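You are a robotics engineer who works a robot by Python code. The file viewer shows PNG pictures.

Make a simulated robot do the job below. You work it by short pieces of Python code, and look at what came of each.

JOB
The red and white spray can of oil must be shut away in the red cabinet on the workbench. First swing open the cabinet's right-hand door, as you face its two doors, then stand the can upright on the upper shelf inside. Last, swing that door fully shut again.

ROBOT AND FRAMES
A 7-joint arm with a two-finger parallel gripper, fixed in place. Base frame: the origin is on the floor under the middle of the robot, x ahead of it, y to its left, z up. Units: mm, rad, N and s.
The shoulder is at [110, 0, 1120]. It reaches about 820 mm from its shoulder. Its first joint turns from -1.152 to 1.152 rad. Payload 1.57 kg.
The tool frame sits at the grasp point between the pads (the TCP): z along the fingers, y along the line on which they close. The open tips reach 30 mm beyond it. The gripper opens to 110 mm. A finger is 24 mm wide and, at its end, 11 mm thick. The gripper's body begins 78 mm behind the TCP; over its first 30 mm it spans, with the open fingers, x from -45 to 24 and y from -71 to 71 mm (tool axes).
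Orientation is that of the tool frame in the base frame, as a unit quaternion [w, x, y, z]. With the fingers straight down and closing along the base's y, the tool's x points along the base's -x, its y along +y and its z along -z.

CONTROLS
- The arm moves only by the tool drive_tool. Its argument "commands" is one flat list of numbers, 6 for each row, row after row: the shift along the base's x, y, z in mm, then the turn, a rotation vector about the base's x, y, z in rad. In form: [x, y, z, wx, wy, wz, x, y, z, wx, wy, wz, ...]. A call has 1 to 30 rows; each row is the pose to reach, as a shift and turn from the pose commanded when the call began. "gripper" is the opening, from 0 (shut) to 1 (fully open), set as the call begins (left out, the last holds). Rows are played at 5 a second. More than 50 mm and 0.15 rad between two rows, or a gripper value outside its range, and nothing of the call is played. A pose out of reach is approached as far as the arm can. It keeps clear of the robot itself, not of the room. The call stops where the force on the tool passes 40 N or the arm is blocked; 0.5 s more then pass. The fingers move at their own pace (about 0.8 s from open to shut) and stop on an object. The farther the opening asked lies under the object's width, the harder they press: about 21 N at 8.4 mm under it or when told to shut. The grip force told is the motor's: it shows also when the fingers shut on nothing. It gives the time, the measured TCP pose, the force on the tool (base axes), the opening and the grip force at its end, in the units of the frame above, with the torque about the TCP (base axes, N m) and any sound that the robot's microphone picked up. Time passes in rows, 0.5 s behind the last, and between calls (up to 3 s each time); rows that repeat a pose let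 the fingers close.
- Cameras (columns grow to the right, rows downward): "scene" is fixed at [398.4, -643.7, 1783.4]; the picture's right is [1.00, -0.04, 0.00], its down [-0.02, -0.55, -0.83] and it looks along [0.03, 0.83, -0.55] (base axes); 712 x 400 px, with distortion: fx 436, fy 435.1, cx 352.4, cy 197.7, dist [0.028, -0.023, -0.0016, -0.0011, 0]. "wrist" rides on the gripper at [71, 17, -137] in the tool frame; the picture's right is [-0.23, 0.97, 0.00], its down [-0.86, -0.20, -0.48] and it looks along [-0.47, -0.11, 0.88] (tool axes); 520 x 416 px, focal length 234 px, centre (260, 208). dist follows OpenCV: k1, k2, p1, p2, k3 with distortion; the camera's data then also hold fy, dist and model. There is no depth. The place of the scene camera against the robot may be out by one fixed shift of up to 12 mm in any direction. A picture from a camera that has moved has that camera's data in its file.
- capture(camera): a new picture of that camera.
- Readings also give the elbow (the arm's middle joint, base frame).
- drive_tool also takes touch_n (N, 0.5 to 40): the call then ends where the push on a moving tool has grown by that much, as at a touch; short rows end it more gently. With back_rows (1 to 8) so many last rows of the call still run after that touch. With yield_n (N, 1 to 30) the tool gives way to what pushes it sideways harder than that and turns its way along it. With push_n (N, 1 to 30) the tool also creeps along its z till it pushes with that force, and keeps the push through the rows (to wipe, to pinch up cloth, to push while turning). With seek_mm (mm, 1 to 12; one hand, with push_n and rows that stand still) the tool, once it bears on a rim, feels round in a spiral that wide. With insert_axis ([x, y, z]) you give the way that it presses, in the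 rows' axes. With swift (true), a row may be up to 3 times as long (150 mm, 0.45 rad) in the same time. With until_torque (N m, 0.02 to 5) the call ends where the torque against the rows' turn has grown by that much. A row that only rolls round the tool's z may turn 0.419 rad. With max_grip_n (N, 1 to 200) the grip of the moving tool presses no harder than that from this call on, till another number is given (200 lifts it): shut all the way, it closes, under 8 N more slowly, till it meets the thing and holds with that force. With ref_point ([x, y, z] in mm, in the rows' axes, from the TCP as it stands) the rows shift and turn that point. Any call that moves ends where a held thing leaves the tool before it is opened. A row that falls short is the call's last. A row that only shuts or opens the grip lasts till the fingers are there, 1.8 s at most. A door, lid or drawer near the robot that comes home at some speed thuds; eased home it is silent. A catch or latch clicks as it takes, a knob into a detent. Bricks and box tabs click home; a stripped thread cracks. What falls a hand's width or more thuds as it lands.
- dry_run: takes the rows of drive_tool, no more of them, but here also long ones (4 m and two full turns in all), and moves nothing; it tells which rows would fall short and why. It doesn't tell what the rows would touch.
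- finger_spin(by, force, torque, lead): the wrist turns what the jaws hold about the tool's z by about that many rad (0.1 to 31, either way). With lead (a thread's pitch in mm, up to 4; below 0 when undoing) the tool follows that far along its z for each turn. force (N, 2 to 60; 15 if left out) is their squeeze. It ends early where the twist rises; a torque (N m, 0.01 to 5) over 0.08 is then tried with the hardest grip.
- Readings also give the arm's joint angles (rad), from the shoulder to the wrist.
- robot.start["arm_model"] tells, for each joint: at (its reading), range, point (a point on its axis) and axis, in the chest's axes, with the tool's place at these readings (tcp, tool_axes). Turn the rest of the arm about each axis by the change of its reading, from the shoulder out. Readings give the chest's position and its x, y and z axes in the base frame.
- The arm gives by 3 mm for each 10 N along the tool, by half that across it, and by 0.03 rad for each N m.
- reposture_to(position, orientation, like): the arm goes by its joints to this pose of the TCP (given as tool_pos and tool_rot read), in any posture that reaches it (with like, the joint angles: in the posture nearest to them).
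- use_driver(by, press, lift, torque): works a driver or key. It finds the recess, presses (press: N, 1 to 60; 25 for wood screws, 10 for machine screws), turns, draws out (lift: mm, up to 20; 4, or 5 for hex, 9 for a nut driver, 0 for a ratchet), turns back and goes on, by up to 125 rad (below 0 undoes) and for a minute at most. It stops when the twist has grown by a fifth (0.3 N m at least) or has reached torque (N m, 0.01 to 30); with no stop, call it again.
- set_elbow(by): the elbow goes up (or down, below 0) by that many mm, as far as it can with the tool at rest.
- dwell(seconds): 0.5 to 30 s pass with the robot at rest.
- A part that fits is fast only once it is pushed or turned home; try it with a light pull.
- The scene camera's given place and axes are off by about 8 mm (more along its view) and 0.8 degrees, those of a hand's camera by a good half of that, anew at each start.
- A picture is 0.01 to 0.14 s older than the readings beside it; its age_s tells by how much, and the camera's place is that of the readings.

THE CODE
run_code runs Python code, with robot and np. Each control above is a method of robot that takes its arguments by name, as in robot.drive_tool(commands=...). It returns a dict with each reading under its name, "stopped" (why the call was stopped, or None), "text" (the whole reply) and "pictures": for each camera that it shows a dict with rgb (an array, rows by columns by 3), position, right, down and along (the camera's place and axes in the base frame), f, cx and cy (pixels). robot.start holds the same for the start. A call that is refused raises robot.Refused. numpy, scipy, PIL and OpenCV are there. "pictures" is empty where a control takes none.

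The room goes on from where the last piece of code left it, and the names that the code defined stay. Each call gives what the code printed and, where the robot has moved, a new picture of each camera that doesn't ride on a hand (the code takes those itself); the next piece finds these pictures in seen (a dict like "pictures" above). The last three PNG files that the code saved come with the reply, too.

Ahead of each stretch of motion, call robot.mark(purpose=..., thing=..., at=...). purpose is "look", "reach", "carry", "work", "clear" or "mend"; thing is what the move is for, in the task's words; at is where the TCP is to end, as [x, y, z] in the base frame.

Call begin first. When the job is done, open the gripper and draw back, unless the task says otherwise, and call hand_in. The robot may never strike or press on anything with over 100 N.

Request:
begin()

```text
The code runs in /workdir/runs/start0.
clock: 0.0
tool_pos: [354.5, 20.1, 1326.2]
tool_rot: [0.0, 0.0, 1.0, 0.001]
force: [0.4, -0.7, 0.5]
ft_torque: [0.0, 0.01, -0.03]
width: 110.1
grasp_force: 0.0
joint angles: [-0.201, -0.019, 0.07, 1.257, 0.002, 1.904, 0.271]
elbow: [130.5, 6.1, 1456.8]
chest position: [110.8, 0.2, 1120.0]
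chest axes: [[1.0, 0.0, 0.0], [0.0, 1.0, 0.0], [0.0, 0.0, 1.0]]
at 0 s; pictures: scene
```

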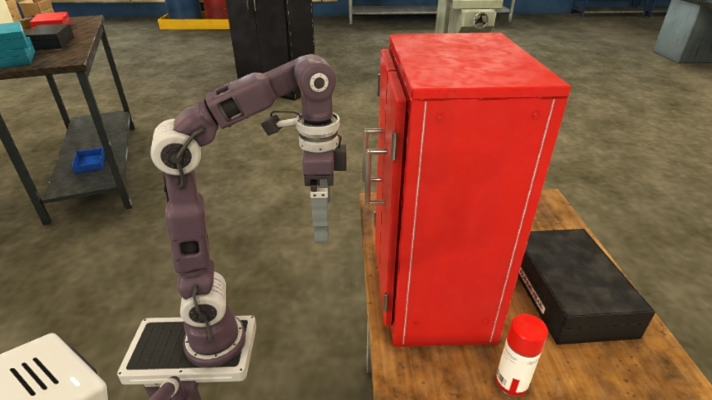

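```python
import pprint, numpy as np, cv2
from PIL import Image
s=robot.start
for k,v in s.items():
    if k!='pictures': print(k, v)
for k,p in s['pictures'].items():
    print(k,{a:b for a,b in p.items() if a!='rgb'})
r=robot.capture(camera='wrist')
print(r['text'])
W0=r['pictures']['wrist']
print({a:b for a,b in W0.items() if a!='rgb'})
S0=s['pictures']['scene']
def save(p,name,scale=2,box=None):
    im=Image.fromarray(p['rgb'] if isinstance(p,dict) else p)
    if box: im=im.crop(box)
    im=im.resize((int(im.width*scale),int(im.height*scale)),Image.BICUBIC)
    im.save(name)
save(W0,'w0.png',2)
save(S0,'s0.png',2)
save(S0,'s0c.png',4,(330,20,600,400))
```

```text
stopped None
text clock: 0.0
tool_pos: [354.5, 20.1, 1326.2]
tool_rot: [0.0, 0.0, 1.0, 0.001]
force: [0.4, -0.7, 0.5]
ft_torque: [0.0, 0.01, -0.03]
width: 110.1
grasp_force: 0.0
joint angles: [-0.201, -0.019, 0.07, 1.257, 0.002, 1.904, 0.271]
elbow: [130.5, 6.1, 1456.8]
chest position: [110.8, 0.2, 1120.0]
chest axes: [[1.0, 0.0, 0.0], [0.0, 1.0, 0.0], [0.0, 0.0, 1.0]]
clock 0.0
tool_pos [354.5, 20.1, 1326.2]
tool_rot [0.0, 0.0, 1.0, 0.001]
force [0.4, -0.7, 0.5]
ft_torque [0.0, 0.01, -0.03]
width 110.1
grasp_force 0.0
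joint angles [-0.201, -0.019, 0.07, 1.257, 0.002, 1.904, 0.271]
elbow [130.5, 6.1, 1456.8]
chest position [110.8, 0.2, 1120.0]
chest axes [[1.0, 0.0, 0.0], [0.0, 1.0, 0.0], [0.0, 0.0, 1.0]]
arm_model {'at': [-0.20141, -0.01972, 0.06929, 1.25734, 0.0014, 1.90398, 0.27105], 'range': [[-1.11701, 1.11701], [-1.46608, 2.05949], [-2.56563, 2.56563], [0.03491, 2.56563], [-2.86234, 2.86234], [-2.00713, 2.00713], [-3.00197, 3.00197]], 'point': [[0.0, 0.0, -114.0], [0.0, 0.0, 0.0], [-2.0, -0.4, 100.9], [19.4, 5.9, 336.9], [81.9, 23.3, 387.8], [245.1, 20.5, 442.0], [245.1, 20.5, 378.0]], 'axis': [[0.0, 0.0, -1.0], [-0.2, 0.9798, 0.0], [-0.0194, -0.004, 0.9998], [-0.2673, 0.9636, -0.0014], [0.9105, 0.253, 0.3271], [-0.2677, 0.9635, 0.0], [0.0001, 0.0, -1.0]], 'slides': [False, False, False, False, False, False, False], 'tcp': [245.1, 20.5, 205.0], 'tool_axes': [[-1.0, 0.0, -0.0001], [0.0, 1.0, 0.0], [0.0001, 0.0, -1.0]]}
scene {'position': array([ 398.4, -643.7, 1783.4]), 'right': array([ 0.9993, -0.0377,  0.    ]), 'down': array([-0.0208, -0.5505, -0.8346]), 'along': array([ 0.0314,  0.834 , -0.5509]), 'f': 436.0, 'cx': 352.4, 'cy': 197.7, 'fy': 435.1, 'dist': array([ 0.028 , -0.023 , -0.0016, -0.0011,  0.    ]), 'model': 'radial', 'age_s': 0.063}
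wrist {'position': array([ 282.8,   37.6, 1462.8]), 'right': array([2.271e-01, 9.739e-01, 8.000e-04]), 'down': array([ 0.8546, -0.1997,  0.4794]), 'along': array([ 0.467 , -0.1082, -0.8776]), 'f': 233.8, 'cx': 260.0, 'cy': 208.0, 'age_s': 0.021}
taken
{'position': array([ 282.8,   37.6, 1462.8]), 'right': array([2.271e-01, 9.739e-01, 8.000e-04]), 'down': array([ 0.8546, -0.1997,  0.4794]), 'along': array([ 0.467 , -0.1082, -0.8776]), 'f': 233.8, 'cx': 260.0, 'cy': 208.0, 'age_s': 0.021}
at 0 s; pictures: w0.png, s0.png, s0c.png
```

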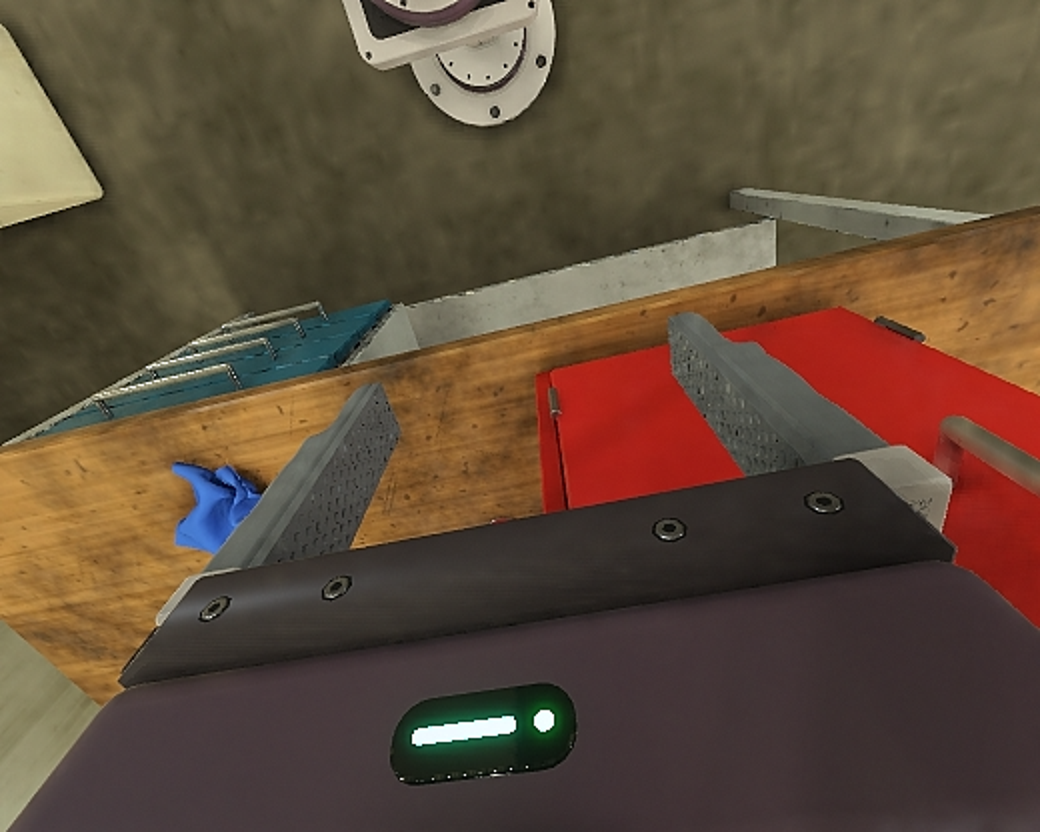

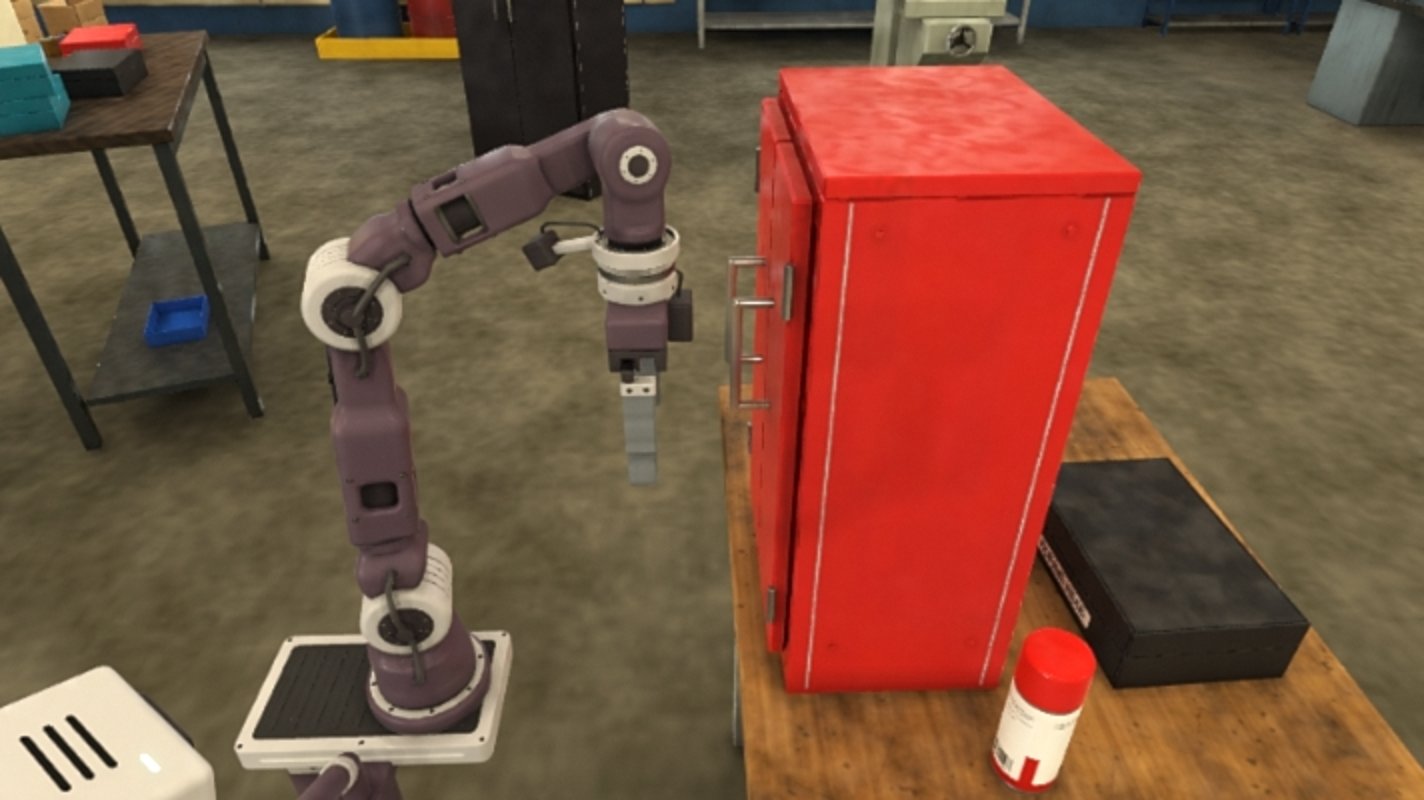

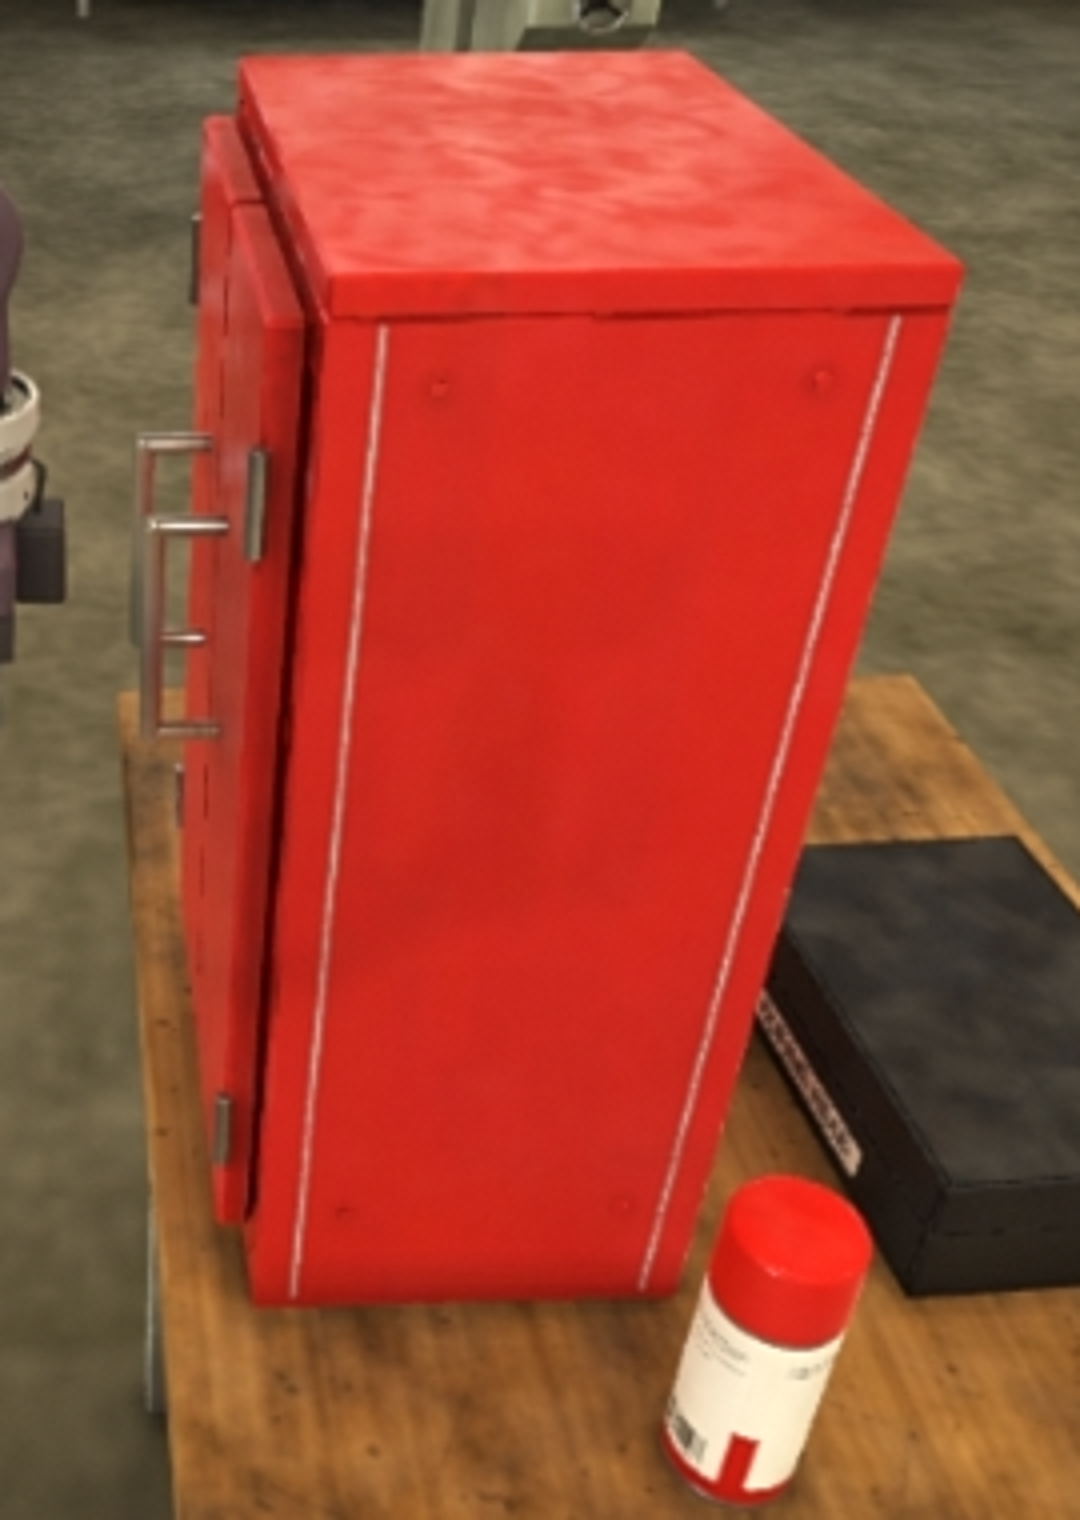

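```python
from scipy.spatial.transform import Rotation as Rot
np.set_printoptions(precision=2,suppress=True)
def ray(p,uv):
    u,v=uv
    f=p['f'];fy=p.get('fy',f)
    K=np.array([[f,0,p['cx']],[0,fy,p['cy']],[0,0,1.]])
    d=np.array(p.get('dist',np.zeros(5)),float)
    x,y=cv2.undistortPoints(np.array([[[u,v]]],float),K,d)[0,0]
    r=x*np.array(p['right'])+y*np.array(p['down'])+np.array(p['along'])
    return np.array(p['position'],float),r/np.linalg.norm(r)
def proj(p,P):
    P=np.atleast_2d(np.array(P,float))
    R=np.array([p['right'],p['down'],p['along']])
    c=(P-p['position'])@R.T
    f=p['f'];fy=p.get('fy',f)
    K=np.array([[f,0,p['cx']],[0,fy,p['cy']],[0,0,1.]])
    d=np.array(p.get('dist',np.zeros(5)),float)
    return cv2.projectPoints(c,np.zeros(3),np.zeros(3),K,d)[0][:,0,:]
def tri(*obs):
    A=np.zeros((3,3));b=np.zeros(3)
    rs=[ray(p,uv) for p,uv in obs]
    for o,d in rs:
        M=np.eye(3)-np.outer(d,d);A+=M;b+=M@o
    X=np.linalg.solve(A,b)
    return X,[float(np.linalg.norm(np.cross(X-o,d))) for o,d in rs]
def onplane(p,uv,ax,val):
    o,d=ray(p,uv);t=(val-o[ax])/d[ax];return o+t*d
print('corner',tri((S0,(393.3,346)),(W0,(268.5,187.5))))
print('hinge low R',tri((S0,(385.5,302.5)),(W0,(277.5,201))))
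print('hinge low L',tri((S0,(375,219)),(W0,(450,164))))
print('handle R bottom',tri((S0,(367,203)),(W0,(477.5,214))))
print('handle L bottom',tri((S0,(364,180)),(W0,(477.5,214))))
print(proj(S0,[[354.5,20.1-60,1296],[354.5,20.1+60,1296]]))
print(proj(W0,[[354.5,20.1-55,1296],[354.5,20.1+55,1296]])*2)
save(W0,'w0c.png',5,(250,130,520,330))
save(S0,'s0c.png',8,(350,100,420,230))
```

```text
corner (array([515.24,   6.85, 936.28]), [3.1192057156029476, 3.1192057156030826])
hinge low R (array([ 493.49,   25.52, 1060.33]), [3.6161412912994972, 3.6161412912995323])
hinge low L (array([ 497.08,  349.81, 1049.05]), [4.413885181089504, 4.4138851810895545])
handle R bottom (array([ 476.47,  255.84, 1196.39]), [21.611551024355347, 21.61155102435519])
handle L bottom (array([ 457.9 ,  235.63, 1249.63]), [2.259972199614679, 2.2599721996148863])
[[314.68 240.22]
 [316.76 202.32]]
[[384.34 405.51]
 [660.09 346.38]]
at 0 s; pictures: w0c.png, s0c.png
```

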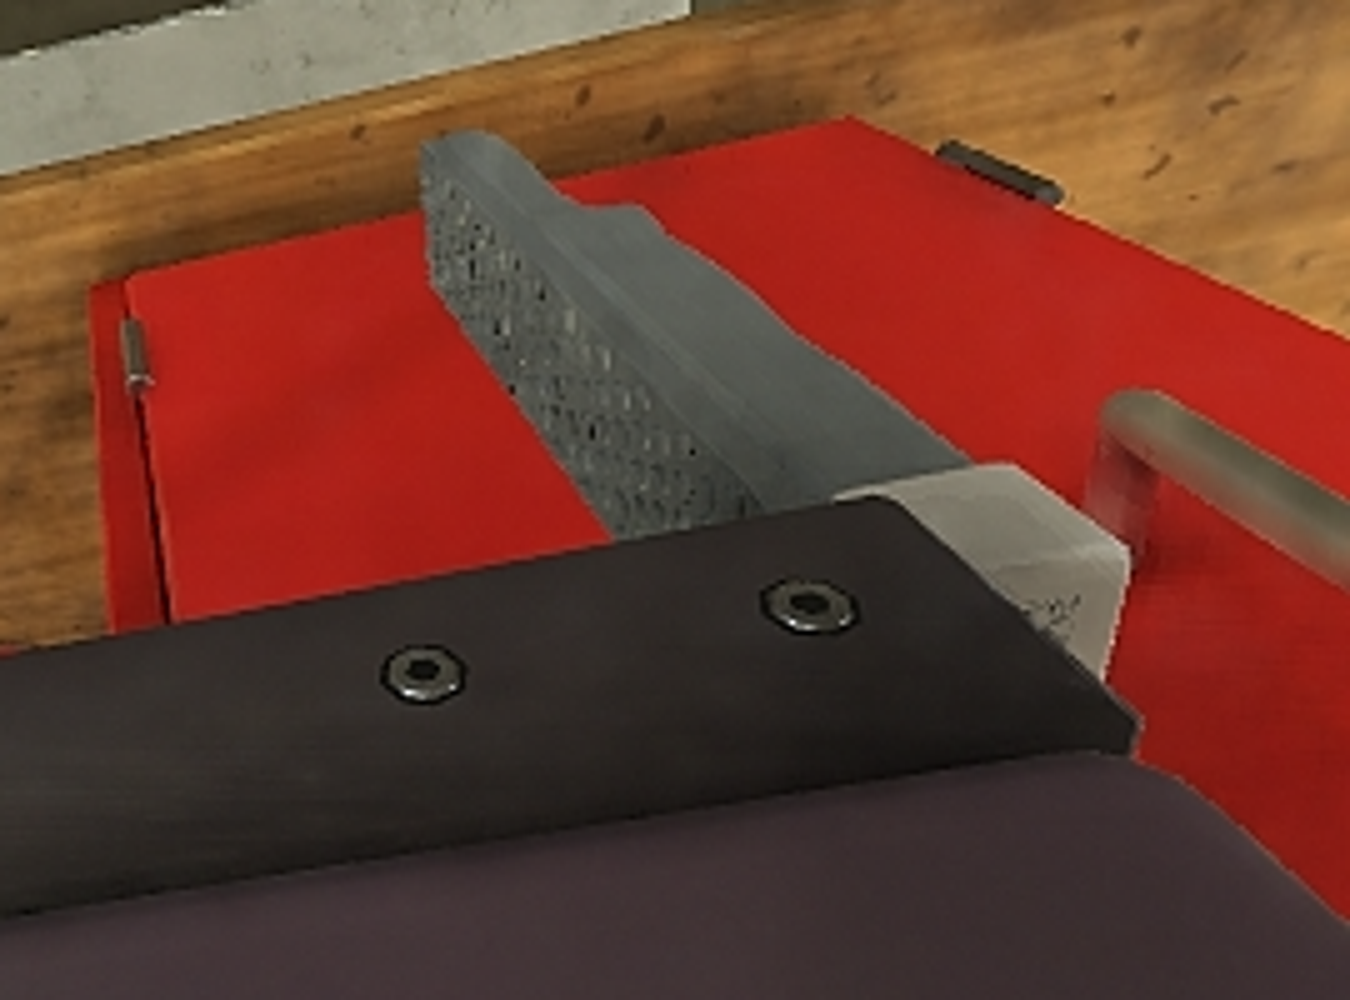

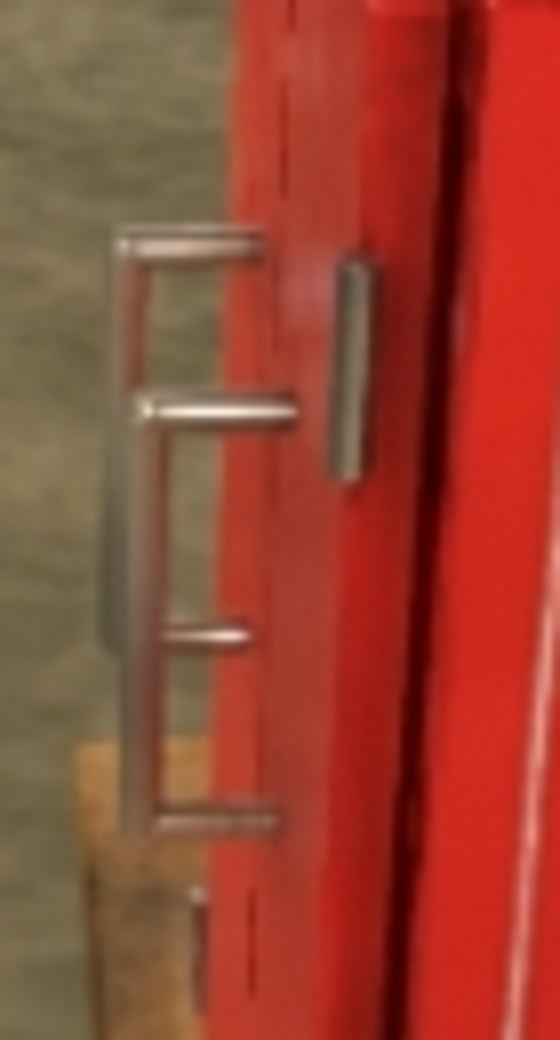

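```python
zt=936
for n,uv in dict(FRb=(393.3,346),BRb=(500,344),canbase_front=(514,396),boxFL=(558,343),boxFR=(641,338),tableFL=(360,193),tableBL=(558,189),tableF=(374,399)).items():
    print(n,onplane(S0,uv,2,zt))
for n,uv in dict(topFR=(412.5,88),topBR=(570.5,86),doorTop=(397,101),hingeRtop=(394,133),hingeRbot=(393.3,160),doorbot=(385,326)).items():
    print(n,onplane(S0,uv,1,7 if 'top'==n[:3] else 25))
zc=onplane(S0,(412.5,88),1,7)[2]
for n,uv in dict(topFL=(390,34.5),topBL=(501,33)).items():
    print(n,onplane(S0,uv,2,zc))
print('L handle top',onplane(S0,(365.6,130.5),1,235.6), 'post end',onplane(S0,(382.8,130.5),1,235.6))
print('L handle bot',onplane(S0,(364,179.5),1,235.6),onplane(S0,(381.5,179.5),1,235.6))
zb=onplane(S0,(364,179.5),1,235.6)[2]; ztp=onplane(S0,(365.6,130.5),1,235.6)[2]
print('R handle top',onplane(S0,(368.6,151.3),2,ztp),onplane(S0,(387,151.3),2,ztp))
print('R handle bot',onplane(S0,(367.2,202.6),2,zb),onplane(S0,(385,202.6),2,zb))
save(S0,'s0c.png',8,(480,300,570,400))
```

```text
FRb [518.18   8.91 936.  ]
BRb [767.42   5.53 936.  ]
canbase_front [ 754.68 -124.28  936.  ]
boxFL [903.39   3.55 936.  ]
boxFR [1104.82   10.34  936.  ]
tableFL [475.09 668.78 936.  ]
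tableBL [1193.14  667.34  936.  ]
tableF [ 463.02 -120.32  936.  ]
topFR [ 515.53    7.   1553.89]
topBR [ 761.97    7.   1552.94]
doorTop [ 495.38   25.   1526.46]
hingeRtop [ 493.53   25.   1470.38]
hingeRbot [ 495.04   25.   1418.91]
doorbot [498.35  25.   986.92]
topFL [ 518.29  349.32 1553.89]
topBL [ 764.11  350.94 1553.89]
L handle top [ 460.54  235.6  1378.92] post end [ 498.43  235.6  1378.26]
L handle bot [ 458.86  235.6  1253.37] [ 500.23  235.6  1252.42]
R handle top [ 460.33  136.65 1378.92] [ 497.24  135.23 1378.92]
R handle bot [ 459.97  138.17 1253.37] [ 498.57  136.7  1253.37]
at 0 s; pictures: s0c.png
```

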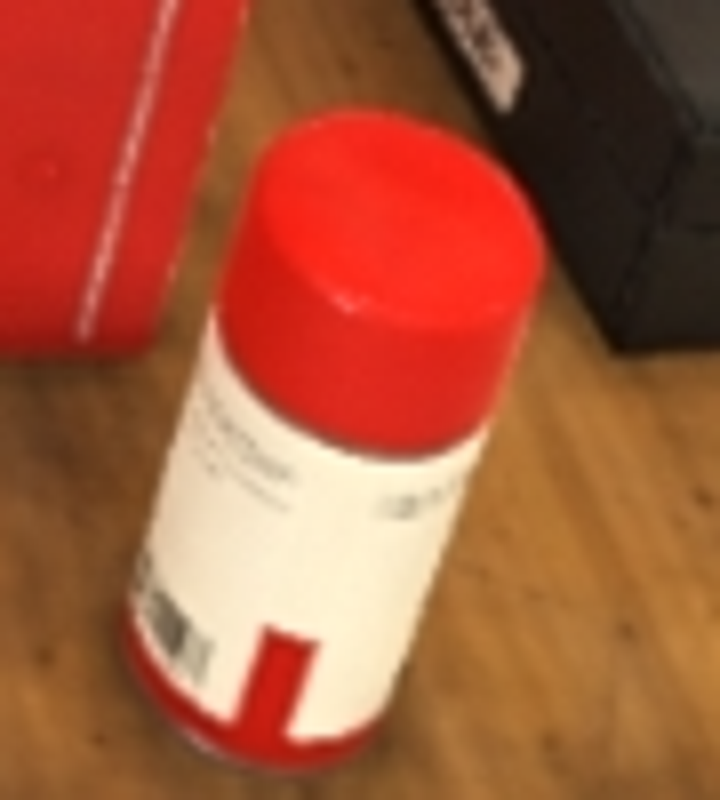

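```python
from scipy.optimize import least_squares
AM=s['arm_model']; CH=np.array(s['chest position'])
q0=np.array(AM['at']); RNG=np.array(AM['range']); PT=np.array(AM['point']); AX=np.array(AM['axis']); AX/=np.linalg.norm(AX,axis=1)[:,None]
TCP0=np.array(AM['tcp']); R0=np.array(AM['tool_axes']).T
def fk(q,full=False):
    R=np.eye(3);t=np.zeros(3);pts=[];Rs=[]
    for i in range(7):
        pts.append(R@PT[i]+t+CH)
        Ri=Rot.from_rotvec(AX[i]*(q[i]-q0[i])).as_matrix()
        t=R@(PT[i]-Ri@PT[i])+t; R=R@Ri; Rs.append(R)
    p=R@TCP0+t+CH
    return (p,R@R0,np.array(pts),Rs) if full else (p,R@R0)
print(fk(np.array(s['joint angles'])))
def toolR(yaw,pitch,roll=0):
    # yaw deg about z, pitch deg below the horizontal; camera under the hand
    y,p=np.radians([yaw,pitch])
    z=np.array([np.cos(y)*np.cos(p),np.sin(y)*np.cos(p),-np.sin(p)])
    yy=np.array([-np.sin(y),np.cos(y),0]); x=np.cross(yy,z)
    return np.array([x,yy,z]).T@Rot.from_rotvec([0,0,np.radians(roll)]).as_matrix()
def ik(p,R,qs,w=0.5,qref=None):
    if qref is None:qref=qs
    def f(q):
        pp,RR=fk(q)
        return np.r_[pp-p,300*Rot.from_matrix(RR@R.T).as_rotvec(),w*(q-qref)]
    r=least_squares(f,np.clip(qs,RNG[:,0]+1e-3,RNG[:,1]-1e-3),bounds=(RNG[:,0],RNG[:,1]))
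    return r.x,np.linalg.norm(r.fun[:6])
HINGE=np.array([494,25.,0]);H0=np.array([460,137.,0])
def handle(a,z): 
    return HINGE+Rot.from_euler('z',a,degrees=True).apply(H0-HINGE)+[0,0,z]
for pitch in (0,20,35,50):
  for k in (1.0,0.6):
    print('pitch',pitch,'k',k)
    q=q0.copy()
    for a in range(0,121,20):
        q,e=ik(handle(a,1330),toolR(a*k,pitch),q)
        print(a,q,round(e,1),fk(q,True)[2][3])
# can fit
def circ(c,r,z): 
    t=np.linspace(0,2*np.pi,60);return np.c_[c[0]+r*np.cos(t),c[1]+r*np.sin(t),np.full(60,z)]
b=onplane(S0,(480+255/8,300+668/8),2,936);print('can base',b)
o,d=ray(S0,(480+400/8,300+218/8)); t=((b[:2]-o[:2])@d[:2])/(d[:2]@d[:2]);print('can top',o+t*d)
```

```text
(array([ 356.05,   20.95, 1324.87]), array([[-1., -0., -0.],
       [-0.,  1.,  0.],
       [ 0.,  0., -1.]]))
pitch 0 k 1.0
0 [ 0.83 -0.72  1.16  2.31  0.56 -0.31  0.13] 0.0 [ -15.71  175.7  1379.05]
20 [-0.03 -0.49  0.45  2.57  0.15 -0.54  0.07] 0.0 [ -25.29    8.28 1428.75]
40 [-1.   -0.77 -0.44  2.57 -0.09 -0.27 -0.21] 0.0 [   3.69 -188.66 1378.4 ]
60 [-1.12 -0.82 -0.98  2.14  0.95  0.7  -1.61] 0.0 [  27.67 -221.18 1360.82]
80 [-1.12 -0.46 -1.48  1.87  1.08  1.56 -1.8 ] 37.4 [  70.64 -143.38 1422.8 ]
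100 [-1.12 -0.5  -1.47  1.77  0.98  1.77 -1.72] 116.9 [  64.86 -155.16 1416.09]
120 [-1.12 -0.47 -1.47  1.71  0.95  2.   -1.72] 204.0 [  69.22 -146.2  1421.25]
pitch 0 k 0.6
0 [ 0.83 -0.72  1.16  2.31  0.56 -0.31  0.13] 0.0 [ -15.71  175.7  1379.05]
20 [ 0.35 -0.59  0.77  2.53  0.25 -0.48  0.18] 0.0 [ -42.55   75.46 1411.09]
40 [-0.56 -0.63  0.    2.57  0.38 -0.39 -0.35] 0.0 [ -39.38  -93.55 1407.35]
60 [-0.91 -0.89 -0.41  2.53  0.15 -0.11 -0.47] 0.0 [ -31.95 -201.5  1349.9 ]
80 [-1.12 -1.11 -0.66  2.33  0.16  0.29 -0.74] 0.0 [  -2.44 -269.68 1288.09]
100 [-1.12 -0.84 -1.19  1.93  0.79  0.98 -1.54] 0.0 [  26.25 -230.19 1351.7 ]
120 [-1.12 -0.64 -1.46  1.77  0.92  1.39 -1.66] 54.1 [  47.57 -190.54 1391.17]
pitch 20 k 1.0
0 [-0.57 -0.28  0.2   2.29 -1.5   0.68  1.86] 0.0 [  51.17  -31.75 1450.66]
20 [-0.69 -0.52 -0.14  2.44 -1.59  0.23  1.59] 0.0 [   1.21  -95.51 1424.54]
40 [-0.56 -0.59 -0.55  2.39 -2.08 -0.5   1.6 ] 0.0 [ -24.13 -100.38 1412.56]
60 [-0.84 -0.56 -1.06  2.18 -2.32 -0.99  1.46] 0.0 [  15.61 -140.73 1411.53]
80 [-1.12 -0.29 -1.69  1.94 -2.3  -1.66  1.11] 14.8 [  91.43 -100.6  1441.53]
100 [-1.12 -0.32 -1.7   1.86 -2.44 -1.85  1.01] 94.5 [  87.17 -109.22 1438.41]
120 [-1.12 -0.29 -1.69  1.8  -2.57 -2.01  0.84] 177.3 [  90.93 -101.62 1441.17]
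pitch 20 k 0.6
0 [-0.57 -0.28  0.2   2.29 -1.5   0.68  1.86] 0.0 [  51.17  -31.75 1450.66]
20 [-0.64 -0.49  0.01  2.43 -1.52  0.41  1.69] 0.0 [   3.16  -80.13 1429.63]
40 [-0.94 -0.71 -0.23  2.47 -1.29  0.39  1.23] 0.0 [  -1.73 -164.45 1392.28]
60 [-1.12 -0.92 -0.36  2.38 -0.78  0.49  0.53] 0.0 [   8.69 -230.73 1343.96]
80 [-1.12 -0.96 -0.56  2.12 -0.15  0.68 -0.34] 0.0 [   8.54 -242.29 1331.32]
100 [-1.12 -0.76 -0.99  1.77  0.39  1.08 -1.09] 0.0 [  33.9  -208.89 1373.54]
120 [-1.12 -0.47 -1.44  1.59  0.75  1.5  -1.53] 45.3 [  69.97 -144.43 1422.21]
pitch 35 k 1.0
0 [-0.13 -0.25  0.56  1.97 -0.71  0.72  1.11] 0.0 [  49.69    7.01 1451.86]
20 [-0.59 -0.41  0.05  2.06 -0.4   0.6   0.52] 0.0 [  18.2   -60.31 1438.87]
40 [-1.1  -0.63 -0.38  2.04 -0.3   0.73  0.09] 0.0 [  38.88 -162.42 1406.87]
60 [-1.12 -0.62 -0.69  1.8   0.19  1.05 -0.71] 0.0 [  47.62 -168.43 1405.46]
80 [-1.12 -0.18 -1.44  1.49  0.78  1.74 -1.58] 13.2 [ 109.67  -63.1  1451.52]
100 [-1.12 -0.21 -1.43  1.47  0.7   1.89 -1.78] 85.4 [ 105.29  -72.   1449.65]
120 [-1.12 -0.18 -1.4   1.47  0.6   2.01 -2.05] 158.8 [ 110.01  -62.07 1451.72]
pitch 35 k 0.6
0 [-0.13 -0.25  0.56  1.97 -0.71  0.72  1.11] 0.0 [  49.69    7.01 1451.86]
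20 [-0.4  -0.4   0.24  2.07 -0.49  0.63  0.73] 0.0 [  10.43  -34.85 1440.33]
40 [-0.72 -0.55 -0.08  2.1  -0.36  0.66  0.39] 0.0 [  -1.66 -102.11 1421.33]
60 [-1.01 -0.72 -0.34  2.07 -0.32  0.8   0.11] 0.0 [  11.99 -175.67 1390.59]
80 [-1.12 -0.78 -0.56  1.91 -0.13  0.99 -0.32] 0.0 [  26.61 -205.13 1374.29]
100 [-1.12 -0.6  -0.98  1.61  0.27  1.28 -0.97] 0.0 [  53.28 -168.61 1406.55]
120 [-1.12 -0.33 -1.42  1.47  0.62  1.59 -1.47] 42.8 [  88.25 -106.83 1439.3 ]
pitch 50 k 1.0
0 [-0.35 -0.1   0.37  1.64 -0.46  1.09  0.84] 0.0 [  99.43    6.61 1457.26]
20 [-0.5  -0.26  0.08  1.73 -0.16  0.99  0.28] 0.0 [  56.34  -26.98 1451.98]
40 [-0.76 -0.36 -0.29  1.71  0.06  1.09 -0.26] 0.0 [  47.68  -70.82 1443.86]
60 [-1.12 -0.44 -0.69  1.61  0.13  1.31 -0.65] 0.0 [  71.26 -120.15 1432.83]
80 [-1.12 -0.06 -1.42  1.34  0.66  1.83 -1.52] 8.3 [ 127.59  -26.19 1456.06]
100 [-1.12 -0.1  -1.41  1.37  0.57  1.92 -1.82] 68.8 [ 122.47  -36.63 1455.29]
120 [-1.12 -0.06 -1.41  1.38  0.47  1.99 -2.16] 130.3 [ 127.25  -26.75 1456.03]
pitch 50 k 0.6
0 [-0.35 -0.1   0.37  1.64 -0.46  1.09  0.84] 0.0 [  99.43    6.61 1457.26]
20 [-0.43 -0.25  0.2   1.74 -0.26  1.01  0.5 ] 0.0 [  55.53  -19.31 1452.38]
40 [-0.58 -0.37 -0.04  1.79 -0.11  1.03  0.14] 0.0 [  30.44  -54.01 1443.29]
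60 [-0.78 -0.46 -0.32  1.76 -0.02  1.13 -0.19] 0.0 [  26.84  -94.49 1432.88]
80 [-1.04 -0.53 -0.61  1.67 -0.02  1.27 -0.45] 0.0 [  46.35 -138.63 1420.81]
100 [-1.12 -0.39 -1.04  1.44  0.24  1.5  -0.97] 0.0 [  81.54 -112.69 1436.72]
120 [-1.12 -0.2  -1.4   1.37  0.5   1.67 -1.43] 42.1 [ 107.4   -67.41 1450.65]
can base [760.13 -95.78 936.  ]
can top [ 759.25  -95.2  1114.65]
at 0 s; pictures: none, as the robot has not moved
```

```python
def q2R(q): return Rot.from_quat([q[1],q[2],q[3],q[0]]).as_matrix()
def R2q(R):
    x,y,z,w=Rot.from_matrix(R).as_quat();return [w,x,y,z]
CUR=[np.array(s['tool_pos']),q2R(s['tool_rot'])]
def rows(poses,cur=None):
    p0,R0_=cur or CUR
    out=[]
    for p,R in poses:
        out+=list(np.array(p)-p0)+list(Rot.from_matrix(R@R0_.T).as_rotvec())
    return [float(x) for x in out]
for pitch in (25,35):
  for y0,k in ((0,1.0),(-15,1.0),(-10,0.8)):
    P=[(handle(0,1325)-[50,0,-20],toolR(y0,pitch))]+[(handle(a,1325),toolR(y0+a*k,pitch)) for a in range(0,111,10)]
    r=robot.dry_run(commands=rows(P))
    print(pitch,y0,k,r['text'])
print(r.keys())
# gripper geometry from the wrist picture
Rt=CUR[1];pt=CUR[0]
def tool_ray(uv):
    o,d=ray(W0,uv);return Rt.T@(o-pt),Rt.T@d
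for n,uv in dict(railL=(60,340),railR=(477,278),railFrontL=(102,288),railFrontR=(429,229),tipL=(190,191),tipR=(335,159),tipRout=(348,157),stepR=(379,172),blockR=(452,223),blockR2=(476,240)).items():
    o,d=tool_ray(uv)
    print(n,[o+d*(x-o[0])/d[0] for x in (12,24,28)])
save(S0,'s0c.png',8,(250,40,370,250))
```

```text
25 0 1.0 would fall short: row 12, 13 (row 12: joint 1, 6 at its end (1 is at the shoulder); short by 10.0 mm and 0.087 rad; another posture of the arm reaches the last pose)
25 -15 1.0 would fall short: row 11, 12, 13 (row 11: joint 1 at its end (1 is at the shoulder); short by 8.0 mm and 0.07 rad; another posture of the arm reaches the last pose)
25 -10 0.8 would fall short: row 12, 13 (row 12: joint 1 at its end (1 is at the shoulder); short by 7.0 mm and 0.052 rad; another posture of the arm reaches the last pose)
35 0 1.0 would fall short: row 12, 13 (row 12: joint 1, 6 at its end (1 is at the shoulder); short by 5.0 mm and 0.052 rad; no clear posture reaches the last pose from here; it does with the tool turned by [0.052, -0.14, -0.209] rad about the base axes)
35 -15 1.0 would fall short: row 11, 12, 13 (row 11: joint 1 at its end (1 is at the shoulder); short by 6.0 mm and 0.052 rad; another posture of the arm reaches the last pose)
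35 -10 0.8 would fall short: row 12, 13 (row 12: joint 1 at its end (1 is at the shoulder); short by 6.0 mm and 0.052 rad; another posture of the arm reaches the last pose)
dict_keys(['stopped', 'text', 'would fall short', 'pictures'])
railL [array([ 12.  , -65.64, -88.7 ]), array([ 24.  , -48.88, -98.32]), array([  28.  ,  -43.29, -101.53])]
railR [array([ 12.  ,  64.74, -89.58]), array([ 24.  ,  55.3 , -99.02]), array([  28.  ,   52.15, -102.17])]
railFrontL [array([ 12.  , -64.6 , -66.37]), array([ 24.  , -48.05, -80.48]), array([ 28.  , -42.53, -85.19])]
railFrontR [array([ 12.  ,  66.36, -66.14]), array([ 24.  ,  56.6 , -80.29]), array([ 28.  ,  53.34, -85.01])]
tipL [array([ 12.  , -50.83,  25.05]), array([ 24.  , -37.04,  -7.44]), array([ 28.  , -32.44, -18.27])]
tipR [array([12.  , 58.17, 25.34]), array([24.  , 50.05, -7.21]), array([ 28.  ,  47.34, -18.05])]
tipRout [array([12.  , 66.69, 23.67]), array([24.  , 56.86, -8.54]), array([ 28.  ,  53.58, -19.28])]
stepR [array([ 12.  ,  72.89, -10.57]), array([ 24.  ,  61.81, -35.89]), array([ 28.  ,  58.12, -44.34])]
blockR [array([ 12.  ,  74.84, -65.13]), array([ 24.  ,  63.37, -79.49]), array([ 28.  ,  59.55, -84.28])]
blockR2 [array([ 12.  ,  75.13, -75.44]), array([ 24.  ,  63.6 , -87.72]), array([ 28.  ,  59.76, -91.82])]
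at 0 s; pictures: scene, s0c.png
```

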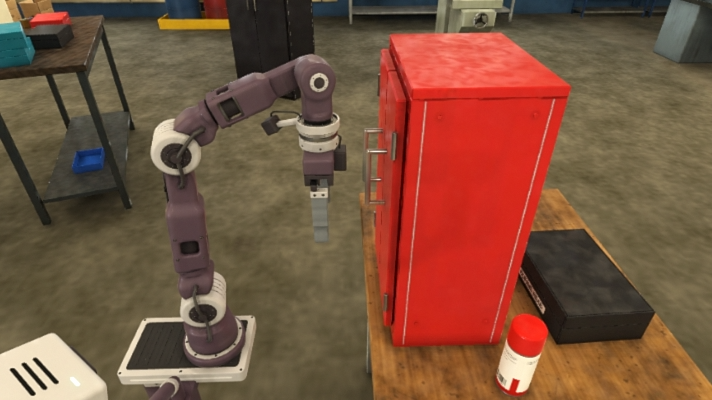

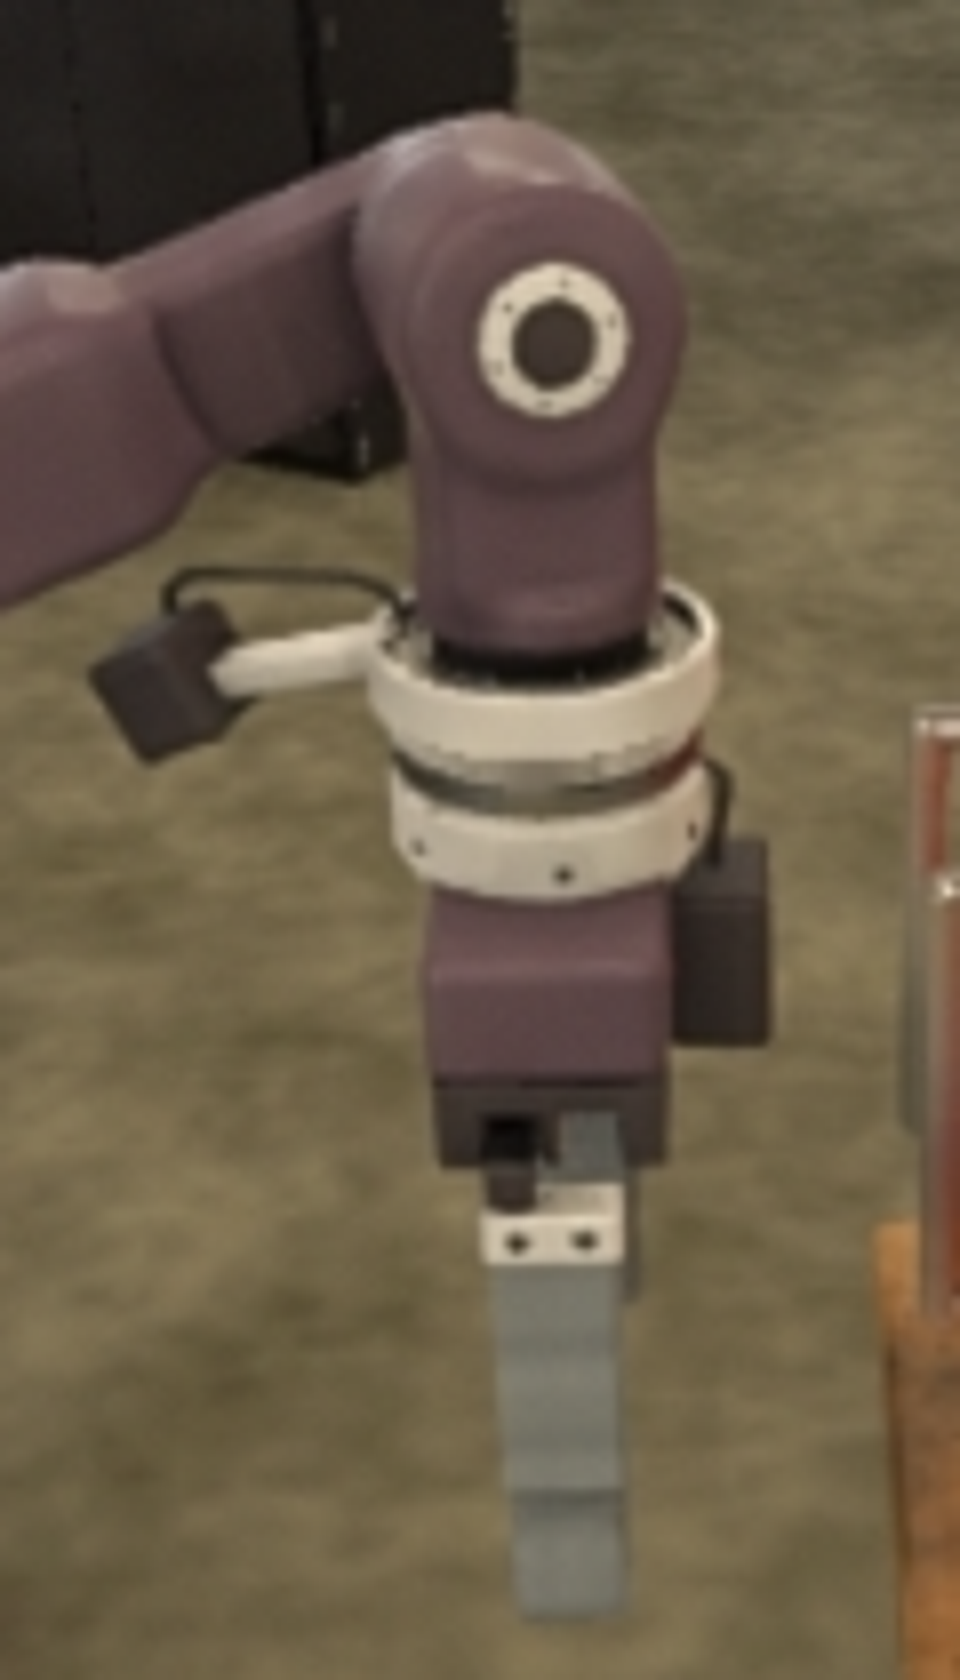

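```python
def hdir(yaw): return np.array([np.cos(np.radians(yaw)),np.sin(np.radians(yaw)),0])
for pitch in (20,30,40):
 for zz in (1290,1340):
  for y0,y1 in ((-15,70),(-20,80),(-15,62)):
    P=[(handle(0,zz)-65*hdir(y0),toolR(y0,pitch))]
    for a in np.linspace(0,102,12):
        yw=y0+(y1-y0)*a/102
        P.append((handle(a,zz)-12*hdir(yw),toolR(yw,pitch)))
    P.append((handle(102,zz)-70*hdir(y1),toolR(y1,pitch)))
    r=robot.dry_run(commands=rows(P))
    print(pitch,zz,y0,y1,r['text'][:140])
```

```text
20 1290 -15 70 would fall short: row 13, 14 (row 13: joint 1 at its end (1 is at the shoulder); short by 8.0 mm and 0.052 rad; another posture of the arm r
20 1290 -20 80 would fall short: row 12, 13, 14 (row 12: joint 1 at its end (1 is at the shoulder); short by 3.0 mm and 0.035 rad; no clear posture reaches
20 1290 -15 62 every row is in reach
20 1340 -15 70 would fall short: row 13, 14 (row 13: joint 1 at its end (1 is at the shoulder); short by 9.0 mm and 0.052 rad; no clear posture reaches the
20 1340 -20 80 would fall short: row 12, 13, 14 (row 12: joint 1 at its end (1 is at the shoulder); short by 4.0 mm and 0.035 rad; no clear posture reaches
20 1340 -15 62 every row is in reach
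30 1290 -15 70 would fall short: row 13, 14 (row 13: joint 1 at its end (1 is at the shoulder); short by 9.0 mm and 0.052 rad; another posture of the arm r
30 1290 -20 80 would fall short: row 12, 13, 14 (row 12: joint 1 at its end (1 is at the shoulder); short by 3.0 mm and 0.035 rad; another posture of the a
30 1290 -15 62 every row is in reach
30 1340 -15 70 would fall short: row 13, 14 (row 13: joint 1 at its end (1 is at the shoulder); short by 9.0 mm and 0.052 rad; no clear posture reaches the
30 1340 -20 80 would fall short: row 12, 13, 14 (row 12: joint 1 at its end (1 is at the shoulder); short by 3.0 mm and 0.017 rad; no clear posture reaches
30 1340 -15 62 every row is in reach
40 1290 -15 70 would fall short: row 13, 14 (row 13: joint 1 at its end (1 is at the shoulder); short by 8.0 mm and 0.052 rad; another posture of the arm r
40 1290 -20 80 would fall short: row 13, 14 (row 13: joint 1 at its end (1 is at the shoulder); short by 22.0 mm and 0.175 rad; another posture of the arm 
40 1290 -15 62 every row is in reach
40 1340 -15 70 would fall short: row 14 (row 14: joint 1, 6 at its end (1 is at the shoulder); short by 15.0 mm and 0.0 rad; no clear posture reaches the l
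40 1340 -20 80 would fall short: row 12, 13, 14 (row 12: joint 1 at its end (1 is at the shoulder); short by 3.0 mm and 0.017 rad; no clear posture reaches
40 1340 -15 62 every row is in reach
at 0 s; pictures: scene
```

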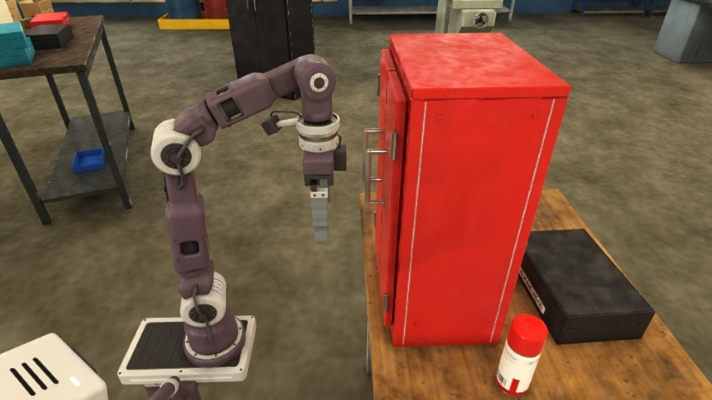

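```python
from scipy.spatial.transform import Slerp
LOG=[]
def ease(n,a=0.25):
    # trapezoid-like speed profile, n rows
    t=(np.arange(n)+0.5)/n
    v=np.minimum(1,np.minimum(t,1-t)/a+0.15)
    return np.cumsum(v)/v.sum()
def line(p1,R1,n,cur=None):
    p0,Ra=cur or CUR
    sl=Slerp([0,1],Rot.from_matrix([Ra,R1]))
    return [(p0+(np.array(p1)-p0)*u,sl(min(u,1)).as_matrix()) for u in ease(n)]
def steps(P,cur=None):
    Q=[tuple(cur or CUR)]+P
    return (max(np.linalg.norm(b[0]-a[0]) for a,b in zip(Q,Q[1:])),max(Rot.from_matrix(b[1]@a[1].T).magnitude() for a,b in zip(Q,Q[1:])))
def go(P,**kw):
    global CUR
    r=robot.drive_tool(commands=rows(P),**kw)
    print(r['text'])
    LOG.append((CUR,P,r))
    if r['stopped'] is None and not any(k in kw for k in ('yield_n','push_n')): CUR=[np.array(P[-1][0]),P[-1][1]]
    else: CUR=[np.array(r['tool_pos']),q2R(r['tool_rot'])]
    return r
def wrist(name,scale=2):
    p=robot.capture(camera='wrist')['pictures']['wrist'];save(p,name,scale);return p
Rg=toolR(-15,30); bar=np.array([460,137,1316.])
pre=bar-68*Rg[:,2]
P=line(pre,Rg,11);print(pre,steps(P),robot.dry_run(commands=rows(P))['text'])
robot.mark(purpose='reach',thing="handle of the cabinet's right-hand door",at=[float(x) for x in bar-14*Rg[:,2]])
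r=go(P,gripper=0.38)
W1=wrist('w1.png');R1=r
```

```text
[ 403.12  152.24 1350.  ] (np.float64(15.77095013056067), 0.11891484502141508) every row is in reach
clock: 2.7
tool_pos: [403.3, 153.0, 1348.9]
tool_rot: [0.497, 0.113, 0.858, -0.063]
force: [-0.4, 0.3, 0.3]
ft_torque: [0.01, 0.01, -0.02]
width: 41.8
grasp_force: 0.2
joint angles: [-0.182, -0.236, 0.831, 1.944, -0.913, 1.168, 1.588]
elbow: [47.7, 9.0, 1451.2]
joints allow a turn about the tool's z of: [2.793, -4.712]
chest position: [110.8, 0.2, 1120.0]
chest axes: [[1.0, 0.0, 0.0], [0.0, 1.0, 0.0], [0.0, 0.0, 1.0]]
at 3 s; pictures: scene, w1.png
```

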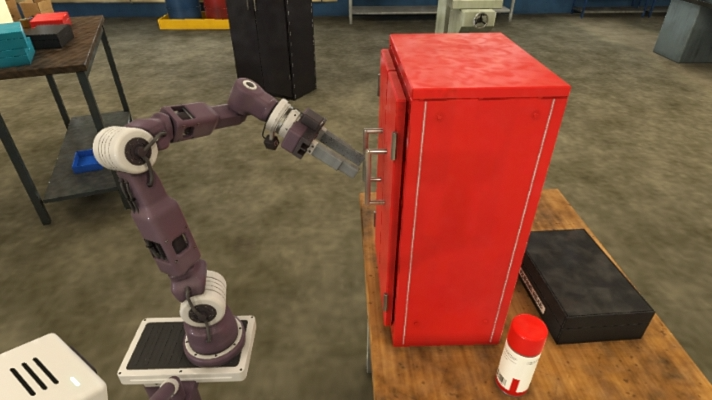

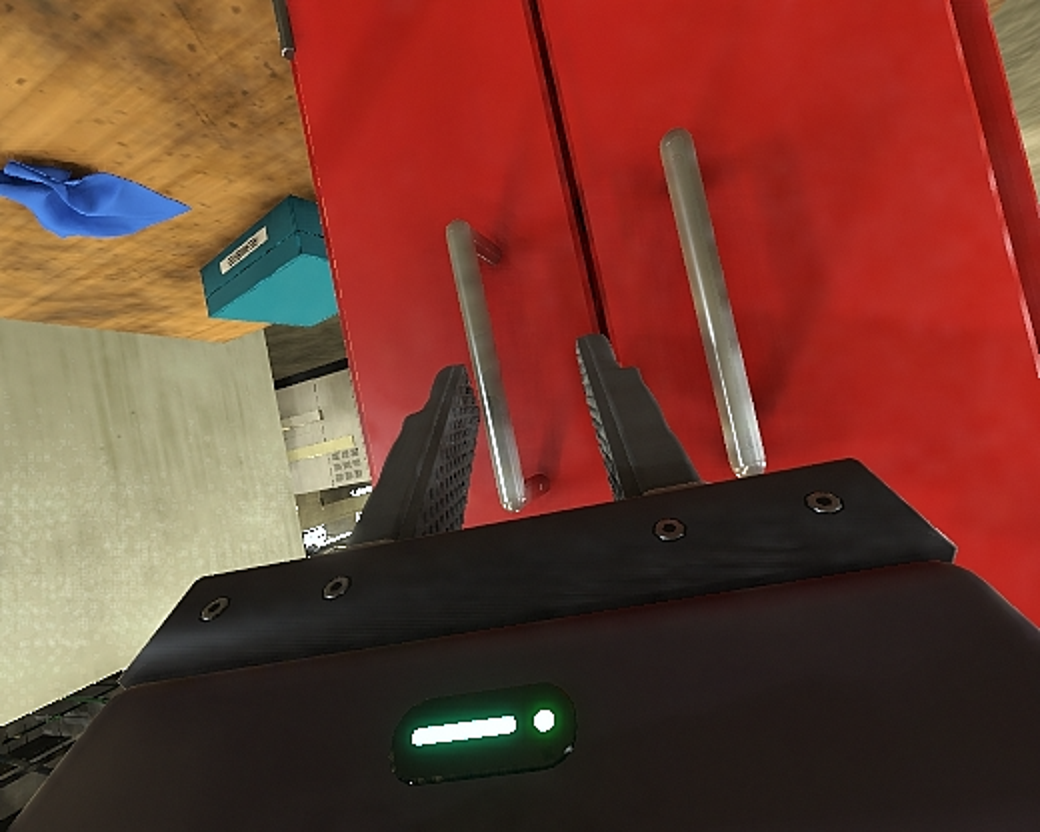

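```python
S1=seen['scene']
from PIL import ImageDraw
def zoom(p,name,box,sc,marks=None,grid=10):
    im=Image.fromarray(p['rgb']).crop(box);im=im.resize((im.width*sc,im.height*sc),Image.BICUBIC)
    d=ImageDraw.Draw(im)
    if grid:
        for u in range((box[0]//grid+1)*grid,box[2],grid):
            X=(u+0.5-box[0])*sc;d.line([X,0,X,8],fill=(255,255,0));d.text((X+2,8),str(u),fill=(255,255,0))
        for v in range((box[1]//grid+1)*grid,box[3],grid):
            Y=(v+0.5-box[1])*sc;d.line([0,Y,8,Y],fill=(255,255,0));d.text((10,Y-5),str(v),fill=(255,255,0))
    if marks is not None:
        for u,v in marks:
            X=(u+0.5-box[0])*sc;Y=(v+0.5-box[1])*sc;d.ellipse([X-2,Y-2,X+2,Y+2],fill=(0,255,0))
    im.save(name)
print(tri((W1,(229,116)),(S0,(367.2,202.6))),tri((W1,(256,249)),(S0,(368.6,151.3))))
print(tri((W1,(338,71)),(S0,(364,179.5)),(W0,(478,215))),tri((W1,(374,230)),(S0,(365.6,130.5))))
print(tri((W1,(143.5,26)),(S0,(386,294.5)),(W0,(278,206))))
def toolpts(r,pts): return np.array(r['tool_pos'])+np.array(pts)@q2R(r['tool_rot']).T
def tips(r):
    w=r['width']/2
    return toolpts(r,[[sx*12,sy*(w+t),30] for sx in (-1,1) for sy in (-1,1) for t in (0,11)])
zoom(W1,'a.png',(190,50,400,280),5,proj(W1,tips(R1)))
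zoom(S1,'b.png',(300,110,410,220),10,proj(S1,tips(R1)))
zoom(S0,'c.png',(290,170,350,250),10,proj(S0,tips(s)))
```

```text
(array([ 456.88,  121.29, 1261.36]), [3.42760718948394, 3.427607189483704]) (array([ 458.88,  118.99, 1386.46]), [1.434764709105281, 1.434764709105408])
(array([ 453.45,  222.14, 1259.45]), [3.9674173691742642, 4.853942430294634, 5.232090648936205]) (array([ 459.62,  220.03, 1384.97]), [1.019127459280781, 1.0191274592815145])
(array([ 489.04,   19.55, 1093.34]), [5.31303707262109, 6.546166241618546, 7.278433447281703])
at 3 s; pictures: a.png, b.png, c.png
```

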